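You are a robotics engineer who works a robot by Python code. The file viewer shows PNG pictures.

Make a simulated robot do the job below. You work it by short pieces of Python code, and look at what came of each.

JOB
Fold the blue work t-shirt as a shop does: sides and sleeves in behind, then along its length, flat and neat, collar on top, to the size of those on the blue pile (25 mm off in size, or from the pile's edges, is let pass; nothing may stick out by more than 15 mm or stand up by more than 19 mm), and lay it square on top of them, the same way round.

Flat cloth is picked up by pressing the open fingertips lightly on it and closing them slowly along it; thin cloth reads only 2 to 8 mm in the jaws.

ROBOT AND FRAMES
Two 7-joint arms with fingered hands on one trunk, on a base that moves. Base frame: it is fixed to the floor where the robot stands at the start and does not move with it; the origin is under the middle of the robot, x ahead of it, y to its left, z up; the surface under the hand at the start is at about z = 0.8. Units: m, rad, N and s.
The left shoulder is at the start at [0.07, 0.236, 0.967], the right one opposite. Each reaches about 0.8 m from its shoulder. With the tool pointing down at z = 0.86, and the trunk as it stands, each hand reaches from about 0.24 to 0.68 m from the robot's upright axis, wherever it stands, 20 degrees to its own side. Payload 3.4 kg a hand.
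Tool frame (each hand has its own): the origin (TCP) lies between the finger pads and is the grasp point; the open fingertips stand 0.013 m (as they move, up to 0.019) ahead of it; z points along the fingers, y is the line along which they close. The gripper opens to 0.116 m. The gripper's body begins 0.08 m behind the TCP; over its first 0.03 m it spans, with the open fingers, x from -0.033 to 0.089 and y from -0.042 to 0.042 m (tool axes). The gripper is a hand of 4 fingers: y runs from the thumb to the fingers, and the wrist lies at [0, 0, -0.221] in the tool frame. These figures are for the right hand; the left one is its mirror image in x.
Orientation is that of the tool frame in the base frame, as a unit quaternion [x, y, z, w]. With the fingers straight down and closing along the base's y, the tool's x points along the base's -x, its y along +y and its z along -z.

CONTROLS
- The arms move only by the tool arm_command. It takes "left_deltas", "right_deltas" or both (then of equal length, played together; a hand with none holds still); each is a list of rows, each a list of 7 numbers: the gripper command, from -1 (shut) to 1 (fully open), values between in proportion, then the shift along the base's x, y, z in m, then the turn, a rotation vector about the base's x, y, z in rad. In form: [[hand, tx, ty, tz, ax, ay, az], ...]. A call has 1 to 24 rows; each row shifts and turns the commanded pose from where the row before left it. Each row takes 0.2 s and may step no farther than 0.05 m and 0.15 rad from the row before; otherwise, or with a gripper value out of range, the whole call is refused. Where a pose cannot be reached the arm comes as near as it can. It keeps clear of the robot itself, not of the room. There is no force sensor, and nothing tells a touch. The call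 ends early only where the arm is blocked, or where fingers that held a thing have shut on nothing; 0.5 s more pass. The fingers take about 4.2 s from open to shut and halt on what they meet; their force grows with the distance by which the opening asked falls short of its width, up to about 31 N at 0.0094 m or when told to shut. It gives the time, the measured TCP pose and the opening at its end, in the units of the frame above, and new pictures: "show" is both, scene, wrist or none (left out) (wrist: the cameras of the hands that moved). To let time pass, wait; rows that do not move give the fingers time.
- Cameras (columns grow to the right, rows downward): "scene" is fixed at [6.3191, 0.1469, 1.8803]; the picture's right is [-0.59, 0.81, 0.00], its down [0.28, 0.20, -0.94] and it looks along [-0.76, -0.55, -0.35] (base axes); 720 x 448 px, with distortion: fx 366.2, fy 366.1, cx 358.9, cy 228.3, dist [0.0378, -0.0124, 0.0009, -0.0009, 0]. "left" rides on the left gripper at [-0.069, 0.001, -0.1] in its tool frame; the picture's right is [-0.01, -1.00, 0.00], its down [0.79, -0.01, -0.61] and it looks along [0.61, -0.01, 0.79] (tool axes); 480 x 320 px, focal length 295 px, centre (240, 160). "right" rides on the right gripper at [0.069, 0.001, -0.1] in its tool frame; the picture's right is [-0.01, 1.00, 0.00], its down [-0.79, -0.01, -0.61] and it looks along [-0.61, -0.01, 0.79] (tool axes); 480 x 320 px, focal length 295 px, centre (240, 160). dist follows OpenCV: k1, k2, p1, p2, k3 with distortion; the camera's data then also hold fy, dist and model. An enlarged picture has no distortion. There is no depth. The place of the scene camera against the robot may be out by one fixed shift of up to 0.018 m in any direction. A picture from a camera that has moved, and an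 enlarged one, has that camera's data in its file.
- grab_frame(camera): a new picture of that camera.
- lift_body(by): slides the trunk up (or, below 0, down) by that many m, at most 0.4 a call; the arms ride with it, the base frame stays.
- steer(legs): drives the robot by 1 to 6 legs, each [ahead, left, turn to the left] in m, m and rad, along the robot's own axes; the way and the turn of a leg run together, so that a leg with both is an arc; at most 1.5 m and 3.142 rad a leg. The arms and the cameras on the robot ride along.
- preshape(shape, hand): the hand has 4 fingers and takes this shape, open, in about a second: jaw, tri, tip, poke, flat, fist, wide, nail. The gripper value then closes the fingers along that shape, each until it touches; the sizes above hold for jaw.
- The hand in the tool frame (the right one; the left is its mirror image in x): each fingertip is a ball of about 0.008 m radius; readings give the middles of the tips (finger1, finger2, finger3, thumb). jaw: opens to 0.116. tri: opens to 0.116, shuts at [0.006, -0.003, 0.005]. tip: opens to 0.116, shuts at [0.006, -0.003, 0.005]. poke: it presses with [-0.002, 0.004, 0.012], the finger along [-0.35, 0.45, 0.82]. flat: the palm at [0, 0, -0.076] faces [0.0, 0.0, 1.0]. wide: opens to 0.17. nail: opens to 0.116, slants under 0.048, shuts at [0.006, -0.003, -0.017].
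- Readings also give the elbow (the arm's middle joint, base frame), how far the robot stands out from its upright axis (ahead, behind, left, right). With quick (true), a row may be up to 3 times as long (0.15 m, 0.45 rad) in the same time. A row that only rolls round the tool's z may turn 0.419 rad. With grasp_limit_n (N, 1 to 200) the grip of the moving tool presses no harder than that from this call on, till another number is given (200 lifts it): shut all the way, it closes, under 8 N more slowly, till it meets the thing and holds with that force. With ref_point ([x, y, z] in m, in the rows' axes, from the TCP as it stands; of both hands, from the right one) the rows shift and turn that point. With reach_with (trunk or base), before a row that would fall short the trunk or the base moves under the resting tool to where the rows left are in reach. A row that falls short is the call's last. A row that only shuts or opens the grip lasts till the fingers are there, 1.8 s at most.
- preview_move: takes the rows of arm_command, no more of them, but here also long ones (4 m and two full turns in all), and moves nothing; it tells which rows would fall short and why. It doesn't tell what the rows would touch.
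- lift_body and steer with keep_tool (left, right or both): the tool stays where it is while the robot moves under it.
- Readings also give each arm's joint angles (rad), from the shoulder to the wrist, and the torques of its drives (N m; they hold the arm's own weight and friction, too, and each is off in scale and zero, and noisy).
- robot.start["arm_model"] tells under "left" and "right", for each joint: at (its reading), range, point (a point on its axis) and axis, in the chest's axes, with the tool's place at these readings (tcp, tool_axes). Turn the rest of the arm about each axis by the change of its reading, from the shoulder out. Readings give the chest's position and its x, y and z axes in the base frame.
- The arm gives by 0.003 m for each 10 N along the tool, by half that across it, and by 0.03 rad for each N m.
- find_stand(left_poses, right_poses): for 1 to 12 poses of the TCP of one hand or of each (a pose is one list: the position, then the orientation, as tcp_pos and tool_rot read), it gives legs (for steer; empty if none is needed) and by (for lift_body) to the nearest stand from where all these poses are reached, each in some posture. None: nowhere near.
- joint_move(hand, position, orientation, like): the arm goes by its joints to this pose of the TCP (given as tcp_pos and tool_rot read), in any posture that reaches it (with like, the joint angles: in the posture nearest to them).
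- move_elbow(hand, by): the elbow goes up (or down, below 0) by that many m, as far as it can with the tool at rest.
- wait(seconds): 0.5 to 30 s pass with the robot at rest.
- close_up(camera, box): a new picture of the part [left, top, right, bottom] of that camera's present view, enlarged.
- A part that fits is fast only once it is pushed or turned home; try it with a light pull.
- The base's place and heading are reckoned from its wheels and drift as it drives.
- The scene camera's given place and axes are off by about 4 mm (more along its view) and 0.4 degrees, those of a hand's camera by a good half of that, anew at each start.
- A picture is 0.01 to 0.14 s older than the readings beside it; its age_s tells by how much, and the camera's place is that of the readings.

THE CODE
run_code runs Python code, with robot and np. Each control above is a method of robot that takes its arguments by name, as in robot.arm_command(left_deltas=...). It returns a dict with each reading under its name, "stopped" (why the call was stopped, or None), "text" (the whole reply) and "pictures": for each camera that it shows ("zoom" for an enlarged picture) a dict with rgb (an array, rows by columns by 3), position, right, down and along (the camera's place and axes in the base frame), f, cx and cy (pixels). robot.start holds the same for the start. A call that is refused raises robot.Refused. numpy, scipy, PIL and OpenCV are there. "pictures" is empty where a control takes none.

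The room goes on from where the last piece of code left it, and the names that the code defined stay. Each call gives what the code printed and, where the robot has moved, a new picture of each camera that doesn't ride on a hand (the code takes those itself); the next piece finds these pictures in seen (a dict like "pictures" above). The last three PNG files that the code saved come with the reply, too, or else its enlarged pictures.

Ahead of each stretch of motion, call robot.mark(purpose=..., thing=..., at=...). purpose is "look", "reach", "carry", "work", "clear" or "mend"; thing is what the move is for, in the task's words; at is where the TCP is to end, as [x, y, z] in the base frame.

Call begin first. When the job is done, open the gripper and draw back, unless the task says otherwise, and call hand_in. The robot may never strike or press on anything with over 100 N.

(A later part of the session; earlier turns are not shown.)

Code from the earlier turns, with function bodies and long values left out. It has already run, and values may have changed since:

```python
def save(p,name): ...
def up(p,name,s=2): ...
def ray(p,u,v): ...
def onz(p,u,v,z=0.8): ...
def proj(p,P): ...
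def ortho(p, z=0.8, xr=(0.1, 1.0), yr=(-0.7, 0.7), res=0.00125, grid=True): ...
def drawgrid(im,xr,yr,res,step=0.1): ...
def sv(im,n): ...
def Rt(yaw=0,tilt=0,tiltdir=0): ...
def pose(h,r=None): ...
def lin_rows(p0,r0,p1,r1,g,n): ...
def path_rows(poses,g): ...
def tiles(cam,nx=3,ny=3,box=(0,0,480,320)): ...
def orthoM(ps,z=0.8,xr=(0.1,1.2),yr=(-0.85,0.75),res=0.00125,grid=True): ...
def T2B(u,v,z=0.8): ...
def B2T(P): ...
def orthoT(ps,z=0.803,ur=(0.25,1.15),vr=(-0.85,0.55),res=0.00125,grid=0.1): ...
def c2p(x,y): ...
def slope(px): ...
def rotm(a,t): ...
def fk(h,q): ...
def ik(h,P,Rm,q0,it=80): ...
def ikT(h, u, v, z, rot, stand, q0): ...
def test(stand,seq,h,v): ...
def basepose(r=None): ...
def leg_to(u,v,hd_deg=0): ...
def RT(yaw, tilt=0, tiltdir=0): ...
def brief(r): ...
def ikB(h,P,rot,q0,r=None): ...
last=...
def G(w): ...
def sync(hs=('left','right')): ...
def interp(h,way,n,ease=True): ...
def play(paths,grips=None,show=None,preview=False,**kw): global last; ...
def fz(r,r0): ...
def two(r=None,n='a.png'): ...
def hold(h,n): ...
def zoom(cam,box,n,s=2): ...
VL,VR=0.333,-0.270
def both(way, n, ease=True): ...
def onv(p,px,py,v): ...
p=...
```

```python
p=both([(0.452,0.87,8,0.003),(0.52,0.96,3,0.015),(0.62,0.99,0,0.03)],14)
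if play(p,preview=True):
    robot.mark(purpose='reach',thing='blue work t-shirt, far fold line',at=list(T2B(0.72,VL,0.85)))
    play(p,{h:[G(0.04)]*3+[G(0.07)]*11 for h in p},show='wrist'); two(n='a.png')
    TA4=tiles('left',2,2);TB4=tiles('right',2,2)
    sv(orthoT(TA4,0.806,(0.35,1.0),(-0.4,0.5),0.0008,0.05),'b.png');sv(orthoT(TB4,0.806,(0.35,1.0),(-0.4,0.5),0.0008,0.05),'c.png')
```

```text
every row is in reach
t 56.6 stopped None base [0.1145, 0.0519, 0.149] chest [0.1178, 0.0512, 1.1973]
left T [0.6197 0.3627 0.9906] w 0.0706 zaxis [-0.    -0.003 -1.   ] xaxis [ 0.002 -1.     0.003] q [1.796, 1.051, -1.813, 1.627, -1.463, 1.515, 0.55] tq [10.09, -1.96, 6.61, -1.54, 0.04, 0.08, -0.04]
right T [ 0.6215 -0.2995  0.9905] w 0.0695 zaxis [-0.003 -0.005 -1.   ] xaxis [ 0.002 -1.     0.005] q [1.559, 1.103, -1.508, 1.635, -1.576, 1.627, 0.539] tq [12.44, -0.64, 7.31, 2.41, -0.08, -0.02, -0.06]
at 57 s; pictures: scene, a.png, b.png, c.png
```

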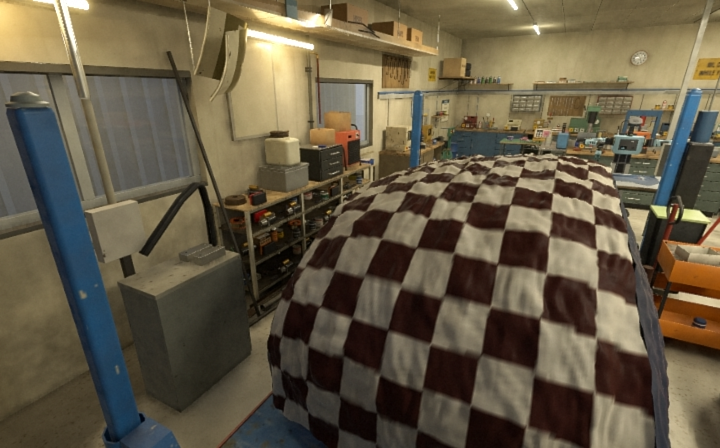

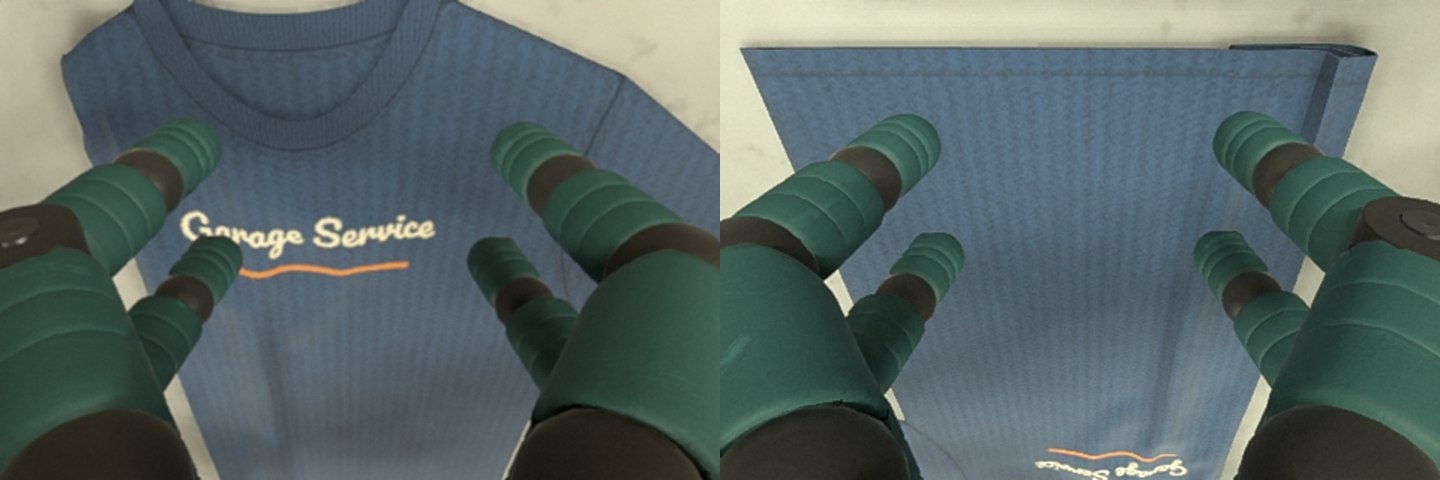

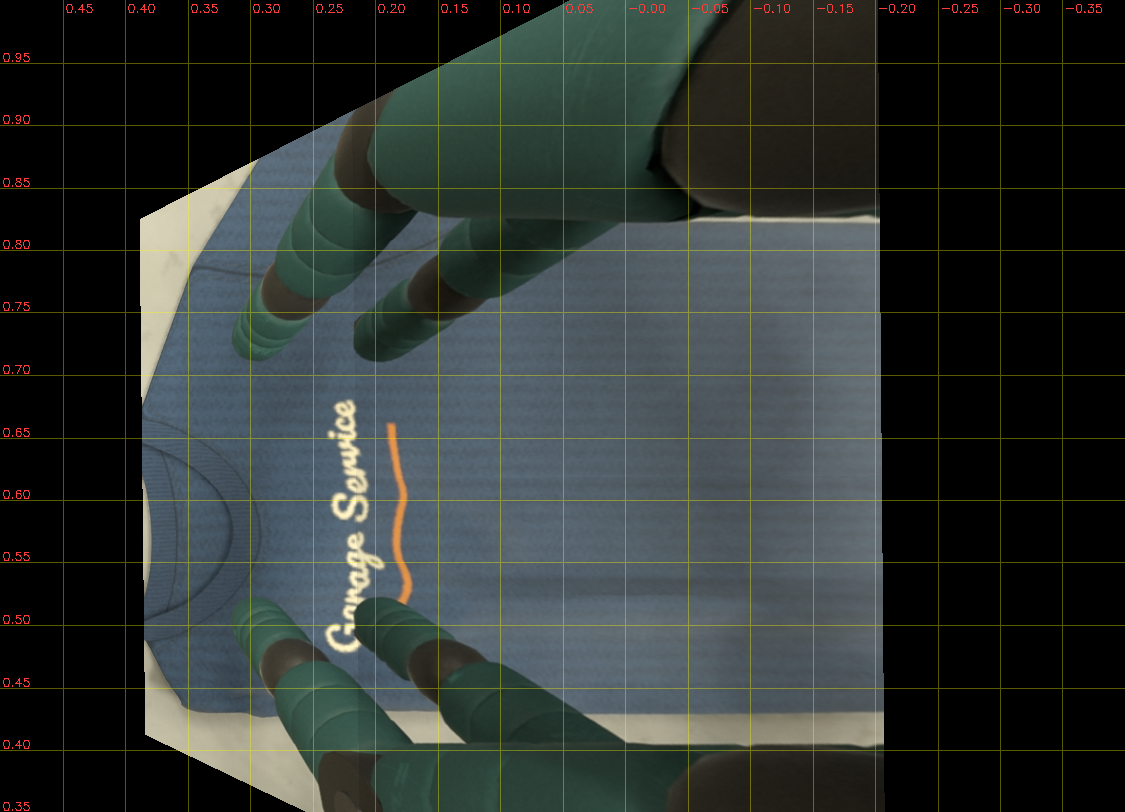

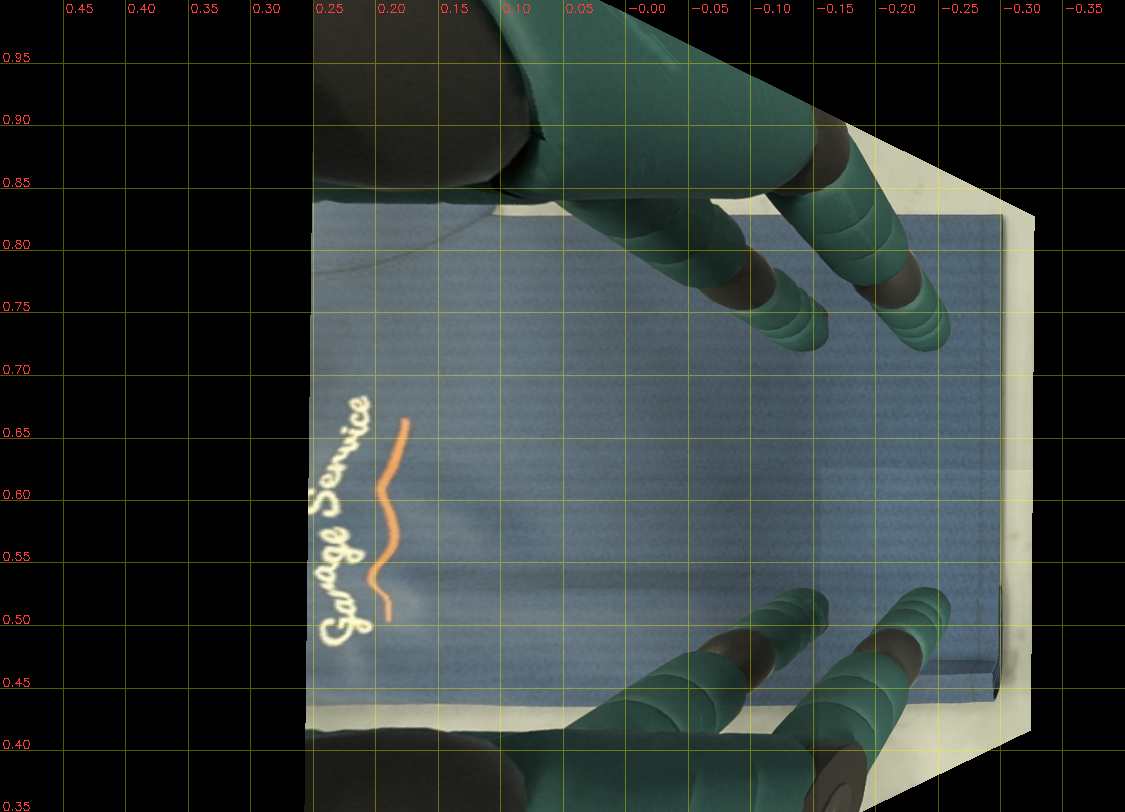

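```python
VL,VR=0.333,-0.270
p=both([(0.69,0.91,0,0.008),(0.709,0.84,0,0.0),(0.709,0.822,0,0)],11)
if play(p,preview=True):
    play(p,{h:G(0.052) for h in p},show='wrist'); two(n='a.png')
    r0=last
    a=orthoT(last['pictures']['left'],0.805,(0.56,0.86),(0.15,0.45),0.0006,0.05);c=orthoT(last['pictures']['right'],0.805,(0.56,0.86),(-0.35,-0.05),0.0006,0.05)
    sv(np.hstack([a,c]),'b.png')
```

```text
every row is in reach
t 59.4 stopped None base [0.1145, 0.0519, 0.149] chest [0.1185, 0.0512, 1.1963]
left T [0.7099 0.3333 0.8223] w 0.0518 zaxis [ 0. -0. -1.] xaxis [ 0.002 -1.     0.   ] q [1.424, 0.567, -1.864, 0.911, -1.438, 1.196, 0.33] tq [13.9, 0.76, 4.74, -1.13, 0.02, -0.08, 0.03]
right T [ 0.7102 -0.27    0.8215] w 0.0518 zaxis [-0.003 -0.005 -1.   ] xaxis [ 0.003 -1.     0.005] q [1.307, 0.634, -1.618, 0.942, -1.632, 1.283, 0.333] tq [15.73, 0.99, 5.58, 2.21, 0.0, 0.06, -0.09]
at 59 s; pictures: scene, a.png, b.png
```

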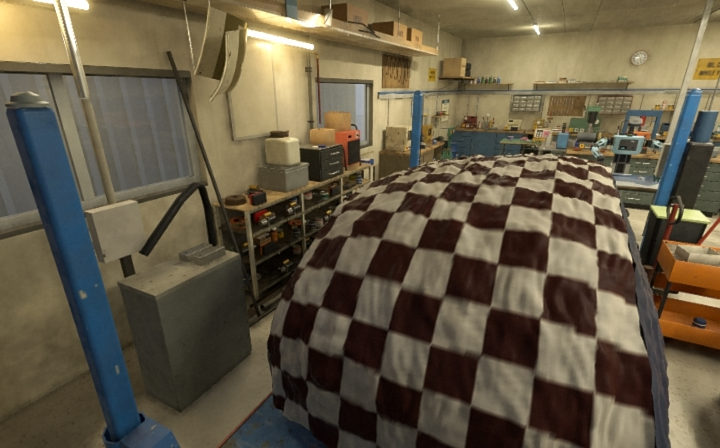

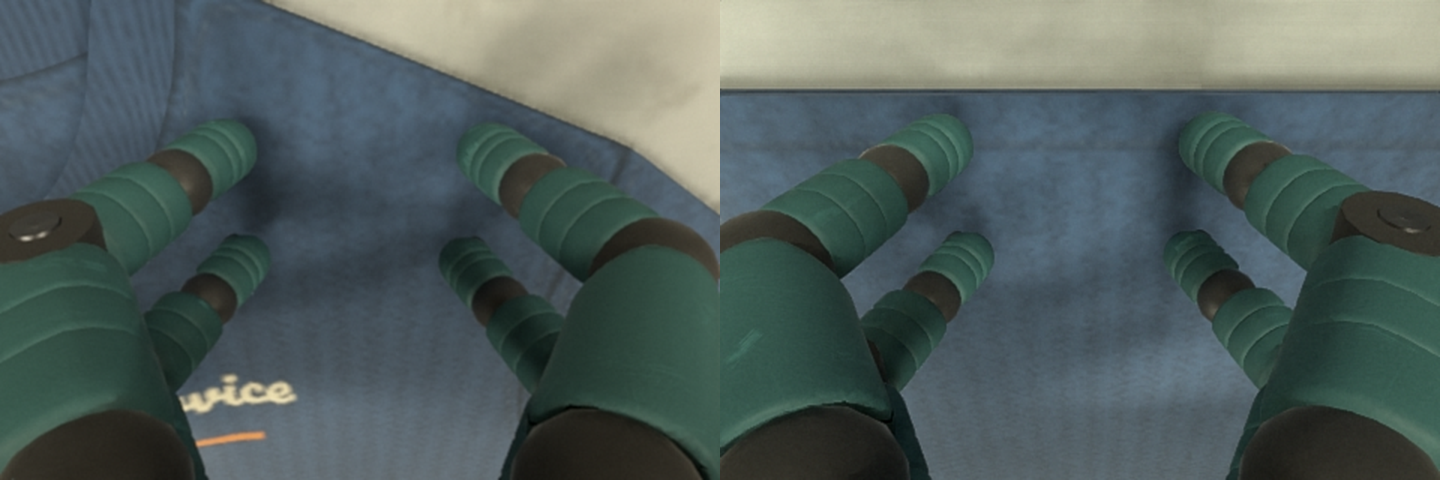

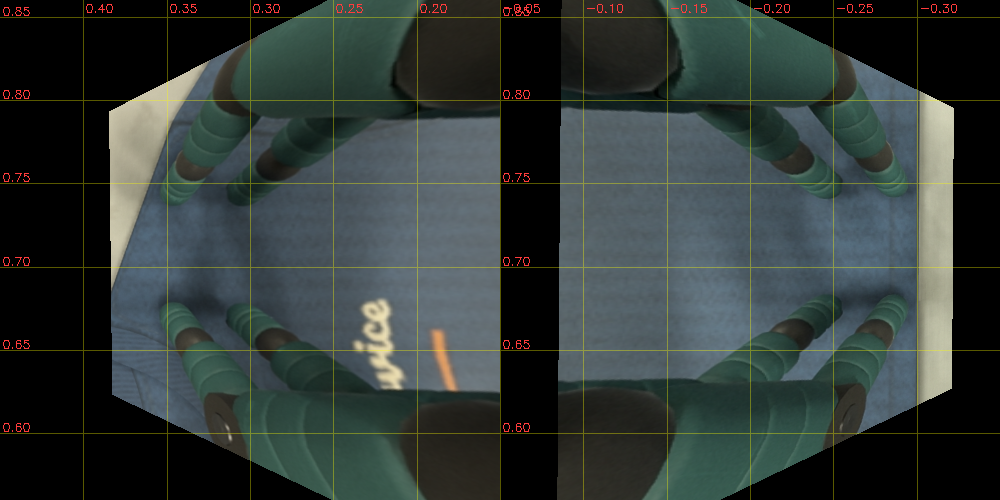

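```python
robot.mark(purpose='work',thing='blue work t-shirt, pinch the far fold line',at=list(T2B(0.692,VL,0.8125)))
play(both([(0.709,0.8125,0,0)],2)); print(fz(last,r0))
gs=[G(w) for w in np.linspace(0.052,0.008,9)[1:]]+[-1,-1]
p=both([(0.692,0.8125,0,0)],8,False); p={h:v+[v[-1]]*2 for h,v in p.items()}
play(p,{h:gs for h in p},show='wrist'); print(fz(last,r0)); print(last['left_fingertips'],last['right_fingertips']); two()
zoom('left',[150,40,330,200],'b.png');zoom('right',[160,50,310,170],'c.png')
```

```text
t 60.2 stopped None base [0.1145, 0.0519, 0.149] chest [0.117, 0.0512, 1.1965]
left T [0.7091 0.3334 0.8151] w 0.0518 zaxis [ 0.001 -0.002 -1.   ] xaxis [ 0.002 -1.     0.002] q [1.405, 0.553, -1.862, 0.885, -1.436, 1.185, 0.318] tq [11.06, 0.56, 3.76, -1.82, 0.0, 0.03, -0.06]
right T [ 0.7106 -0.2698  0.8151] w 0.0522 zaxis [-0.    -0.006 -1.   ] xaxis [ 0.002 -1.     0.006] q [1.293, 0.616, -1.616, 0.913, -1.632, 1.269, 0.319] tq [12.46, 0.4, 4.2, 1.67, -0.04, 0.08, -0.11]
{'left': 5.1, 'right': 6.3}
t 62.7 stopped None base [0.1145, 0.0519, 0.149] chest [0.1178, 0.0513, 1.1963]
left T [0.6929 0.3332 0.8134] w 0.0151 zaxis [ 0.001 -0.002 -1.   ] xaxis [ 0.003 -1.     0.002] q [1.422, 0.63, -1.88, 1.031, -1.468, 1.164, 0.391] tq [11.55, 0.31, 4.11, -1.02, 0.05, 0.25, -0.05]
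right T [ 0.6942 -0.2693  0.8142] w 0.0162 zaxis [-0.    -0.003 -1.   ] xaxis [ 0.002 -1.     0.003] q [1.292, 0.698, -1.625, 1.059, -1.649, 1.258, 0.389] tq [11.93, 0.85, 4.25, 2.05, 0.03, 0.52, -0.13]
{'left': 4.2, 'right': 7.0}
[[-0.0196, 0.0046, 0.0008], [0.0189, 0.007, 0.0012], [0.0193, -0.0077, 0.0026], [-0.0179, -0.012, 0.0023]] [[0.0192, 0.0061, 0.0008], [-0.0187, 0.0072, 0.0024], [-0.0189, -0.0074, 0.0006], [0.0174, -0.0111, 0.001]]
at 63 s; pictures: scene, a.png, b.png, c.png
```

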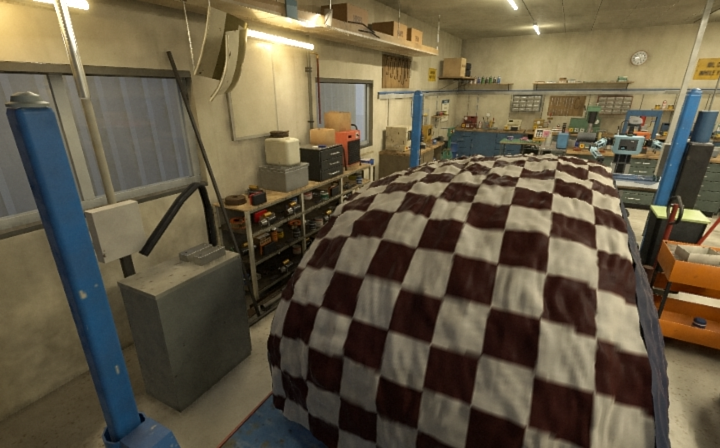

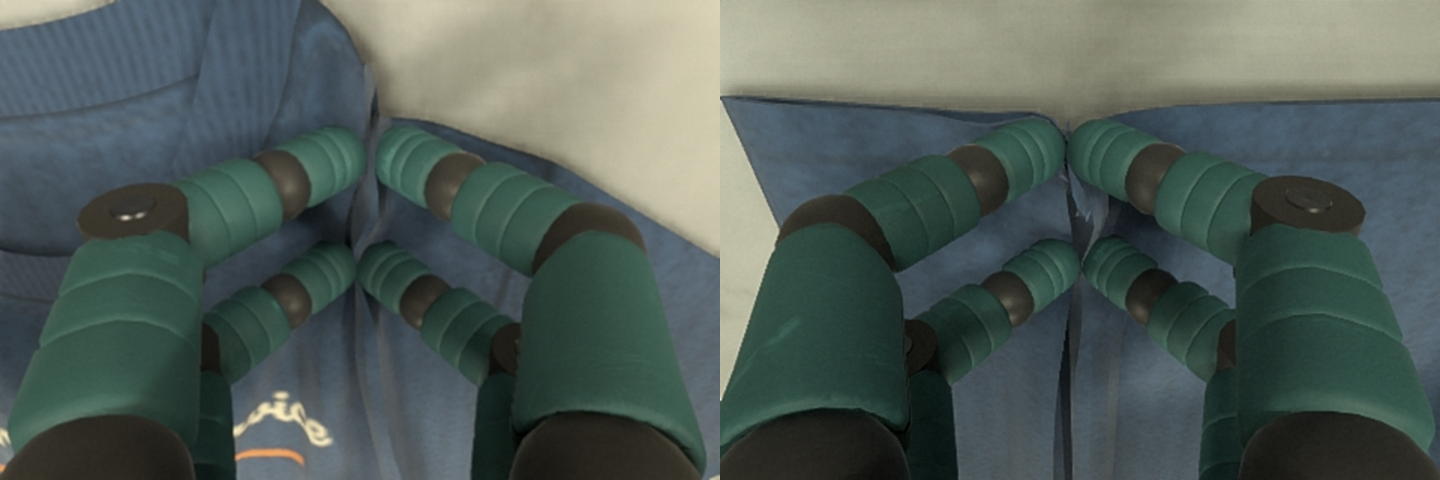

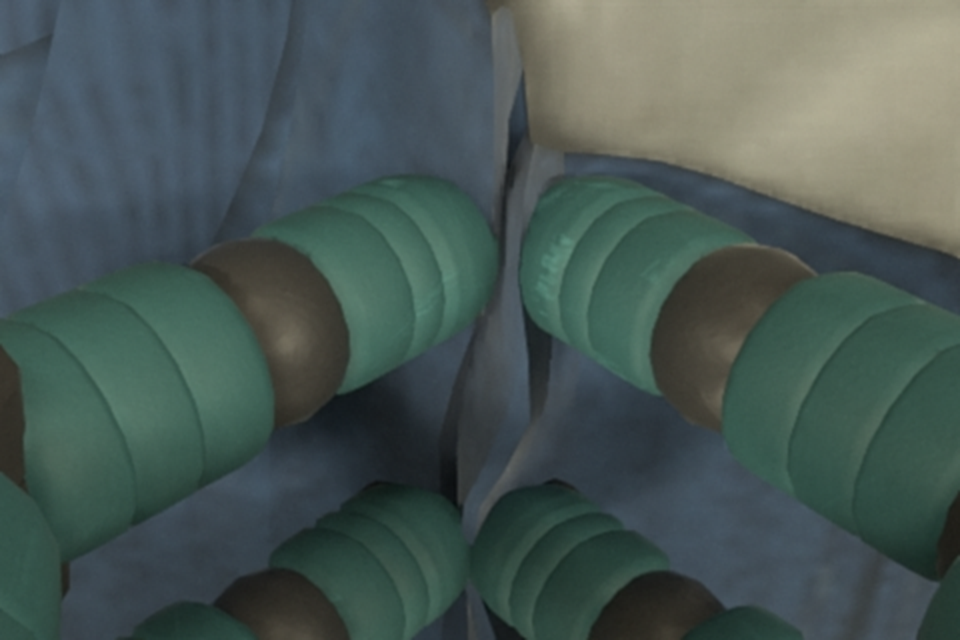

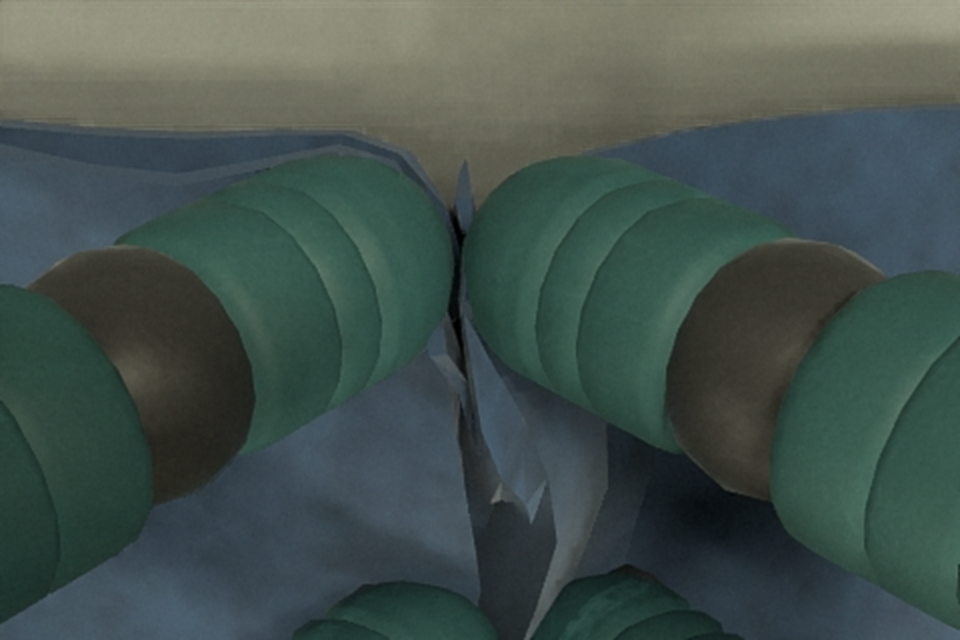

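```python
robot.mark(purpose='work',thing='blue work t-shirt, lift the far fold line',at=list(T2B(0.64,VL,0.88)))
play(both([(0.688,0.828,0,0),(0.64,0.88,-4,0.002)],8),show='wrist'); two(); print(last['left_fingertips'],last['right_fingertips'])
z=robot.close_up(camera='scene',box=[606,156,666,196]); save(z['pictures']['zoom'],'c.png')
zoom('right',[140,0,340,170],'b.png')
```

```text
t 64.9 stopped None base [0.1145, 0.0519, 0.149] chest [0.1182, 0.0512, 1.1963]
left T [0.6401 0.3352 0.8805] w 0.0151 zaxis [-0.067  0.    -0.998] xaxis [ 0.005 -1.    -0.001] q [1.581, 0.846, -1.88, 1.408, -1.48, 1.33, 0.536] tq [12.44, 0.74, 6.19, -0.91, -0.04, 0.23, -0.01]
right T [ 0.6417 -0.2722  0.8801] w 0.0162 zaxis [-0.074 -0.001 -0.997] xaxis [ 0.004 -1.     0.   ] q [1.393, 0.909, -1.602, 1.414, -1.618, 1.445, 0.518] tq [14.07, 1.23, 6.92, 2.14, -0.07, 0.37, -0.13]
[[-0.0196, 0.0046, 0.0008], [0.0185, 0.0068, 0.0016], [0.0193, -0.0077, 0.0026], [-0.0178, -0.011, 0.0023]] [[0.0192, 0.0061, 0.0008], [-0.0187, 0.0072, 0.0024], [-0.0189, -0.0074, 0.0006], [0.0174, -0.0111, 0.001]]
at 65 s; pictures: scene, a.png, c.png, b.png
```

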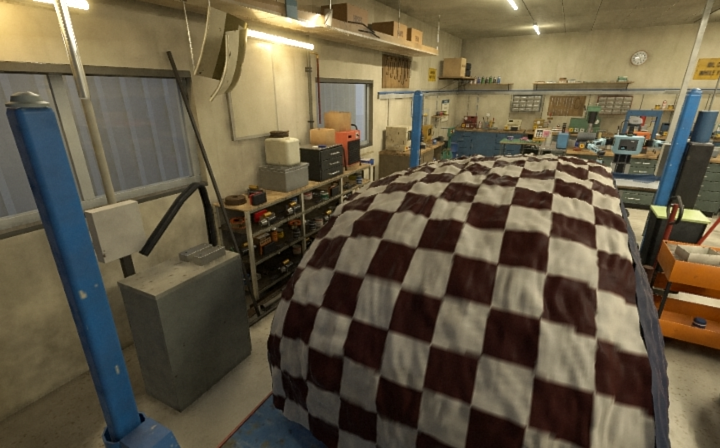

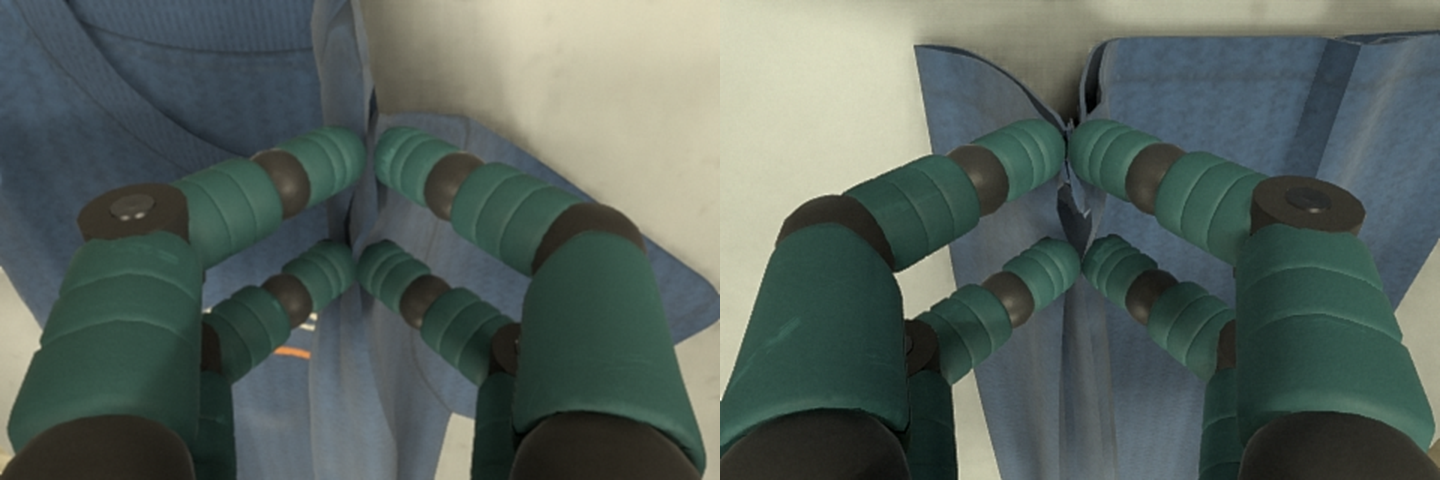

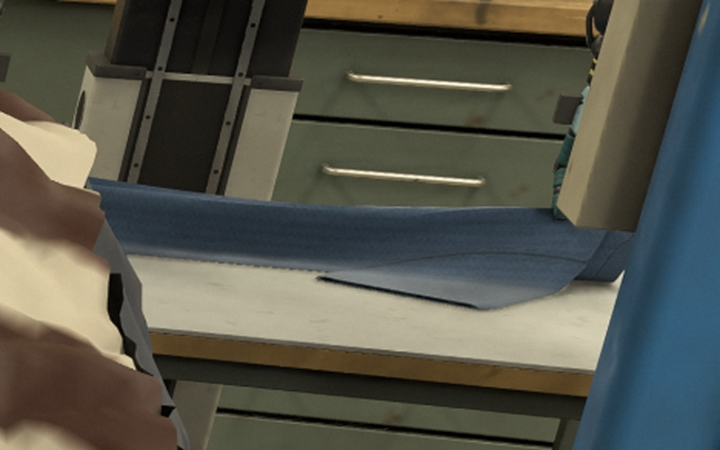

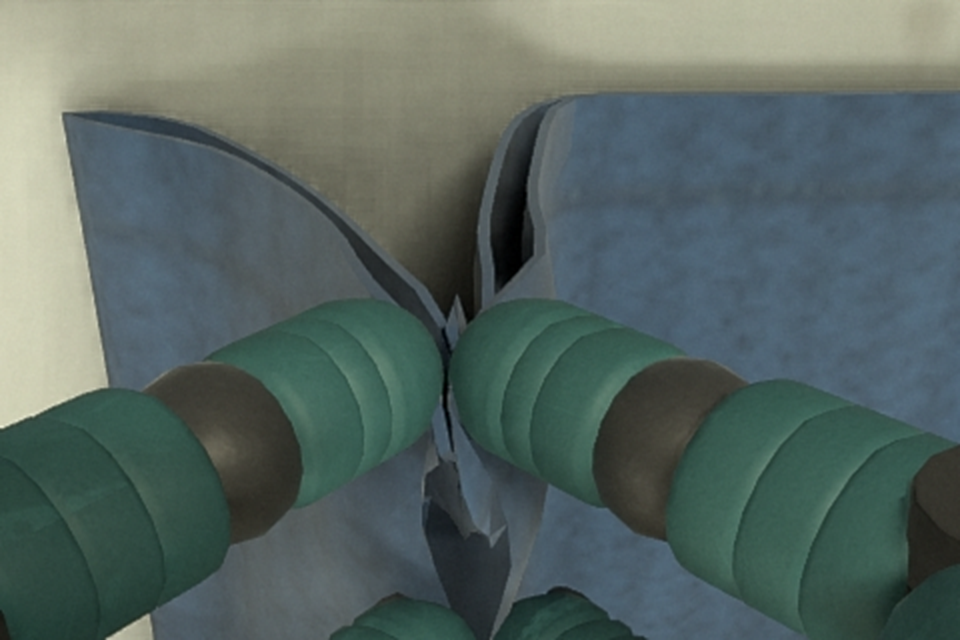

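```python
p=both([(0.53,0.98,-11,0.002),(0.45,1.035,-16,0.002),(0.415,1.042,-18,0.002)],16)
if play(p,preview=True):
    robot.mark(purpose='work',thing='blue work t-shirt, lift the far fold line',at=list(T2B(0.415,VL,1.042)))
    play(p,show='wrist'); two()
    z=robot.close_up(camera='scene',box=[600,146,672,196]); save(z['pictures']['zoom'],'c.png')
```

```text
every row is in reach
t 69.0 stopped None base [0.1145, 0.0519, 0.149] chest [0.1158, 0.0508, 1.1994]
left T [0.4156 0.3352 1.043 ] w 0.0148 zaxis [-0.303 -0.002 -0.953] xaxis [ 0.004 -1.     0.001] q [1.89, 1.405, -1.712, 2.234, -1.187, 1.878, 0.873] tq [5.89, -2.2, 5.45, -1.41, 0.29, 0.4, -0.05]
right T [ 0.4159 -0.2716  1.0418] w 0.0158 zaxis [-0.307 -0.006 -0.952] xaxis [ 0.006 -1.     0.004] q [1.588, 1.454, -1.4, 2.246, -1.213, 1.929, 0.867] tq [6.26, -0.43, 5.95, 1.34, 0.26, 0.6, -0.04]
at 69 s; pictures: scene, a.png, c.png
```

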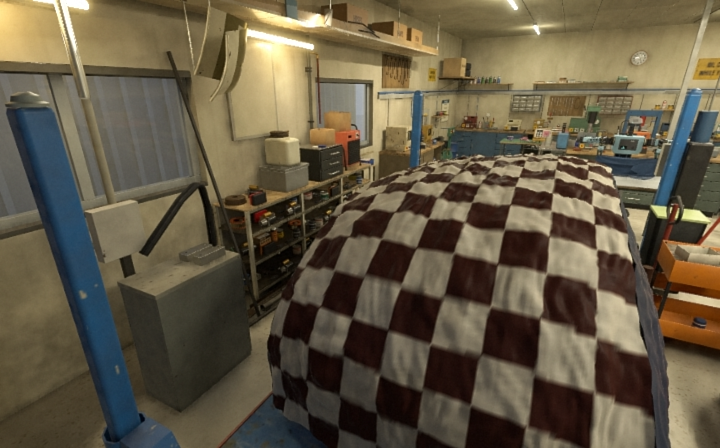

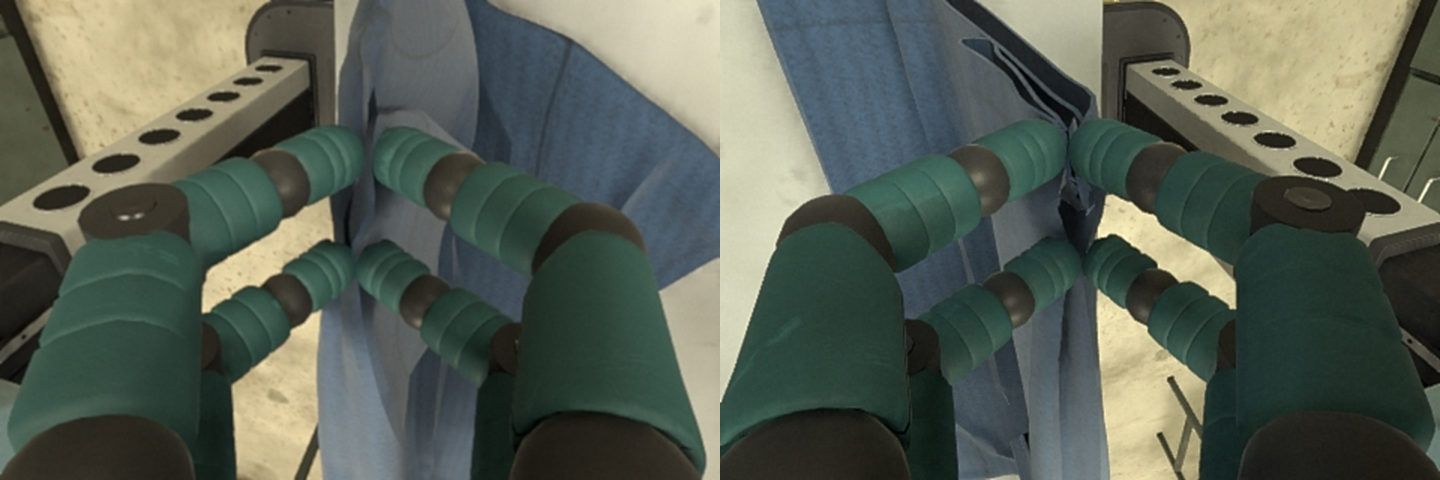

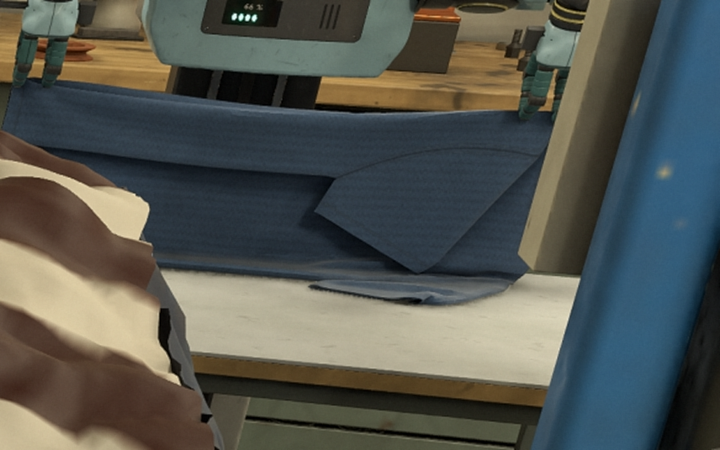

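```python
z=robot.close_up(camera='scene',box=[624,160,660,182]); save(z['pictures']['zoom'],'c.png')
TA5=tiles('left',2,2);TB5=tiles('right',2,2)
sv(np.hstack([orthoT(TA5,0.806,(0.30,0.8),(-0.1,0.5),0.0008,0.05),orthoT(TB5,0.806,(0.30,0.8),(-0.4,0.4),0.0008,0.05)]),'a.png')
zoom('right',[120,200,300,320],'b.png')
```

```text
at 71 s; pictures: c.png, a.png, b.png
```

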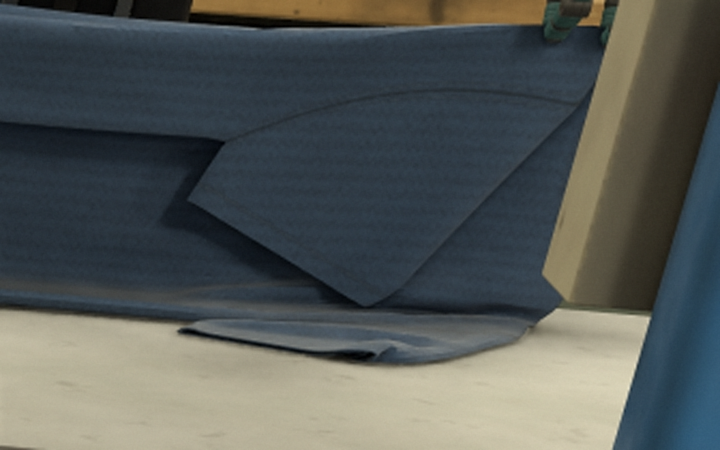

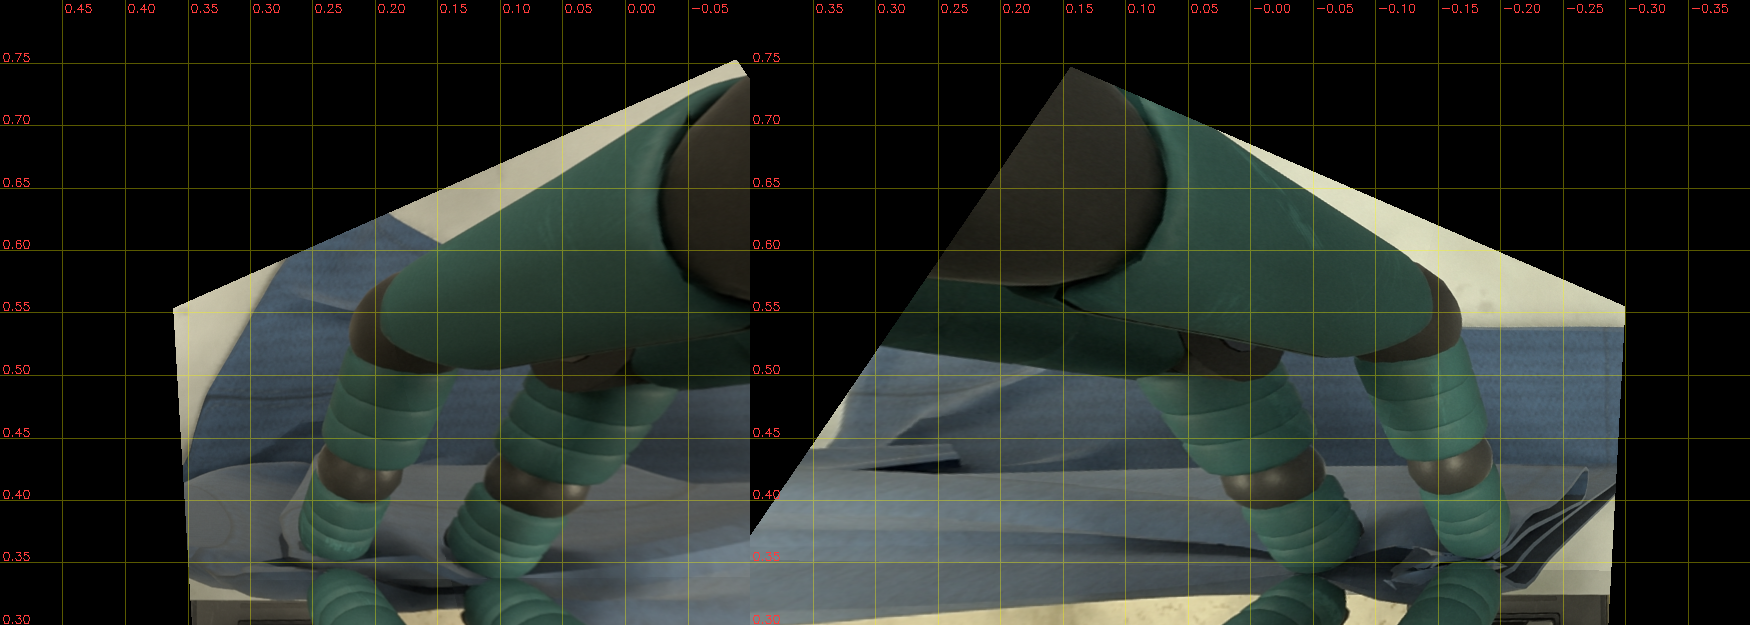

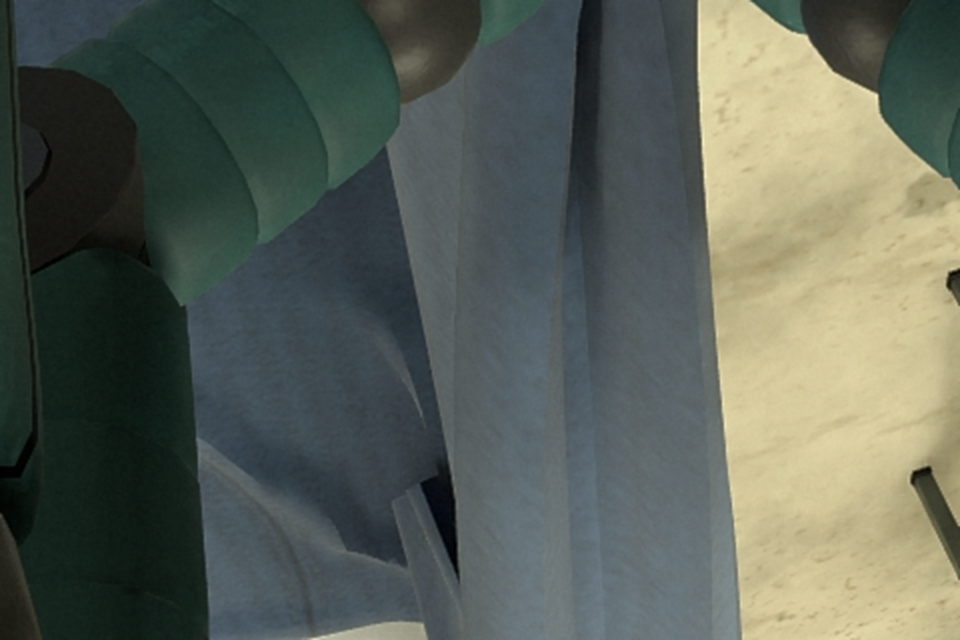

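```python
p=both([(0.428,1.028,-17,0.002),(0.478,1.0,-15,0.002),(0.548,0.935,-12,0.002),(0.575,0.902,-11,0.002)],15)
if play(p,preview=True):
    robot.mark(purpose='work',thing='blue work t-shirt, fold the far side and sleeve in behind',at=list(T2B(0.686,VL,0.827)))
    play(p,show='wrist'); two()
    z=robot.close_up(camera='scene',box=[612,163,660,193]); save(z['pictures']['zoom'],'c.png')
```

```text
every row is in reach
t 74.6 stopped None base [0.1145, 0.0519, 0.149] chest [0.1176, 0.0511, 1.1963]
left T [0.575  0.3353 0.9028] w 0.0148 zaxis [-0.195 -0.001 -0.981] xaxis [ 0.003 -1.     0.   ] q [1.653, 0.974, -1.906, 1.625, -1.422, 1.461, 0.609] tq [10.39, -0.75, 6.26, -1.3, -0.04, 0.14, -0.04]
right T [ 0.5761 -0.2722  0.9019] w 0.0158 zaxis [-0.199 -0.005 -0.98 ] xaxis [ 0.005 -1.     0.004] q [1.421, 1.04, -1.607, 1.637, -1.548, 1.576, 0.602] tq [11.79, 1.12, 7.08, 2.55, -0.12, 0.29, -0.08]
at 75 s; pictures: scene, a.png, c.png
```

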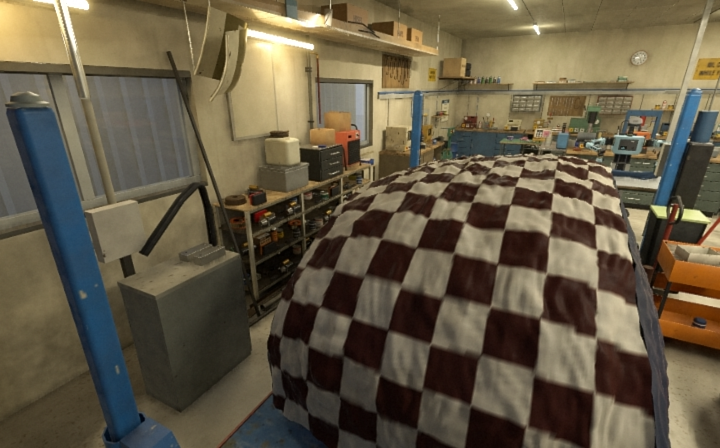

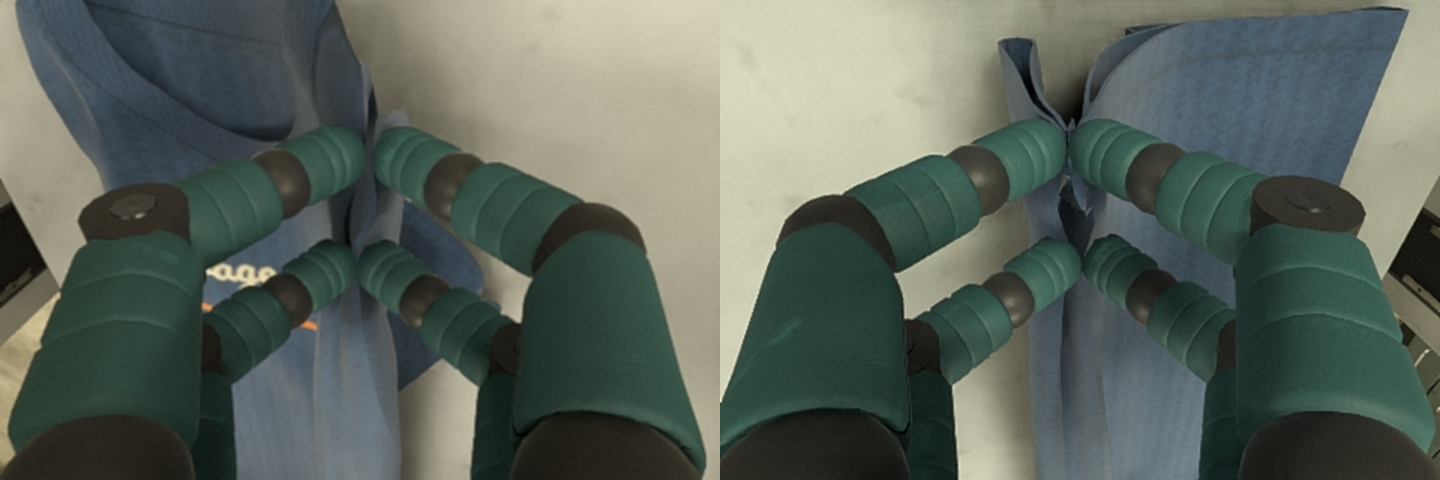

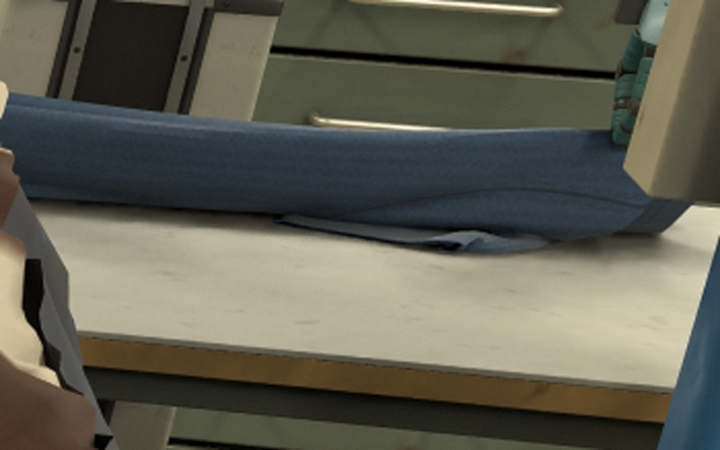

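```python
pR=last['pictures']['right'];pL=last['pictures']['left']
print('flap edge',onv(pR,198,25,-0.302),onv(pR,198,25,-0.297))
print('near fold at hem',B2T(onz(pR,458,7,0.808)),'first flap edge',B2T(onz(pR,271,19,0.803)))
print('sleeve tip',B2T(onz(pL,322,185,0.805)))
zoom('right',[150,0,330,120],'b.png');zoom('left',[230,60,410,300],'a.png');
```

```text
flap edge [ 0.58494203 -0.302       0.81810008] [ 0.58340561 -0.297       0.79519729]
near fold at hem [ 0.40459017 -0.3025181   0.808     ] first flap edge [ 0.53717589 -0.29997277  0.803     ]
sleeve tip [0.62668589 0.23657226 0.805     ]
at 75 s; pictures: b.png, a.png
```

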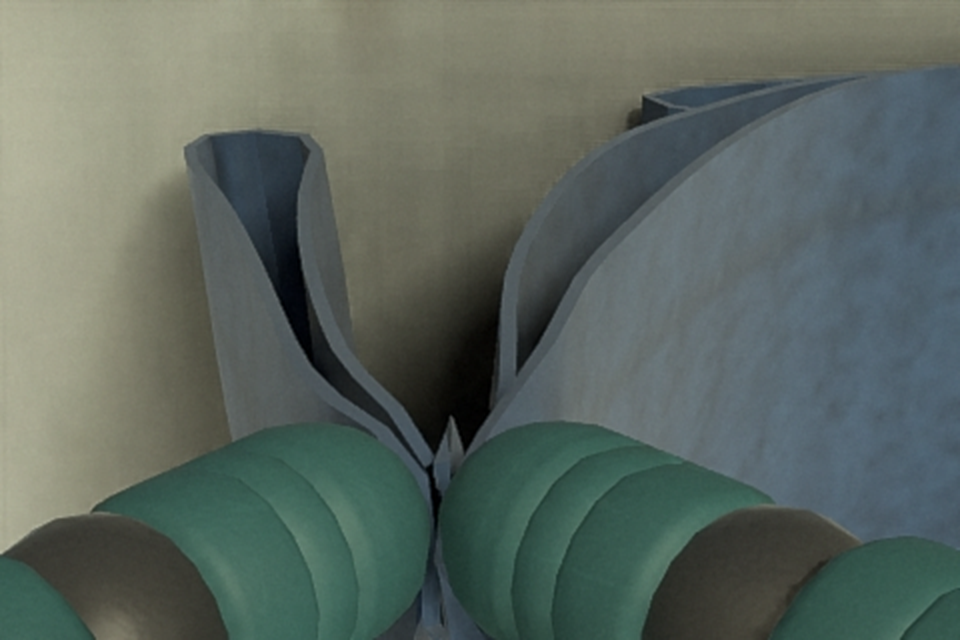

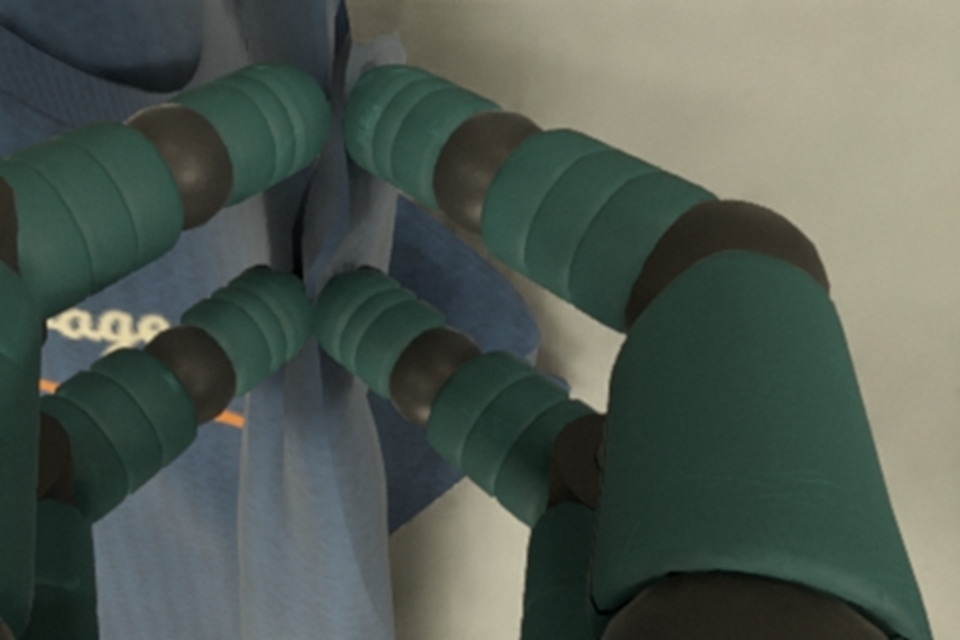

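```python
p=both([(0.580,0.887,-11,0.002),(0.60,0.877,-11,0.002),(0.645,0.864,-10,0.002),(0.667,0.848,-10,0.003)],10)
if play(p,preview=True):
    play(p,show='wrist'); two()
    z=robot.close_up(camera='scene',box=[612,163,660,193]); save(z['pictures']['zoom'],'c.png')
    sv(np.hstack([orthoT(last['pictures']['left'],0.808,(0.35,0.8),(-0.1,0.5),0.0008,0.05),orthoT(last['pictures']['right'],0.808,(0.35,0.8),(-0.4,0.2),0.0008,0.05)]),'b.png')
```

```text
every row is in reach
t 77.5 stopped None base [0.1145, 0.0519, 0.149] chest [0.1187, 0.0512, 1.1963]
left T [0.6671 0.3364 0.8486] w 0.0148 zaxis [-0.176  0.005 -0.984] xaxis [ 0.003 -1.    -0.006] q [1.477, 0.618, -1.866, 0.998, -1.386, 1.4, 0.347] tq [13.18, 0.43, 4.45, -1.71, -0.15, 0.05, -0.02]
right T [ 0.6678 -0.273   0.8475] w 0.0158 zaxis [-0.181 -0.005 -0.983] xaxis [ 0.006 -1.     0.004] q [1.342, 0.682, -1.606, 1.021, -1.573, 1.492, 0.346] tq [15.29, 0.56, 5.57, 1.74, -0.31, 0.19, -0.09]
at 78 s; pictures: scene, a.png, c.png, b.png
```

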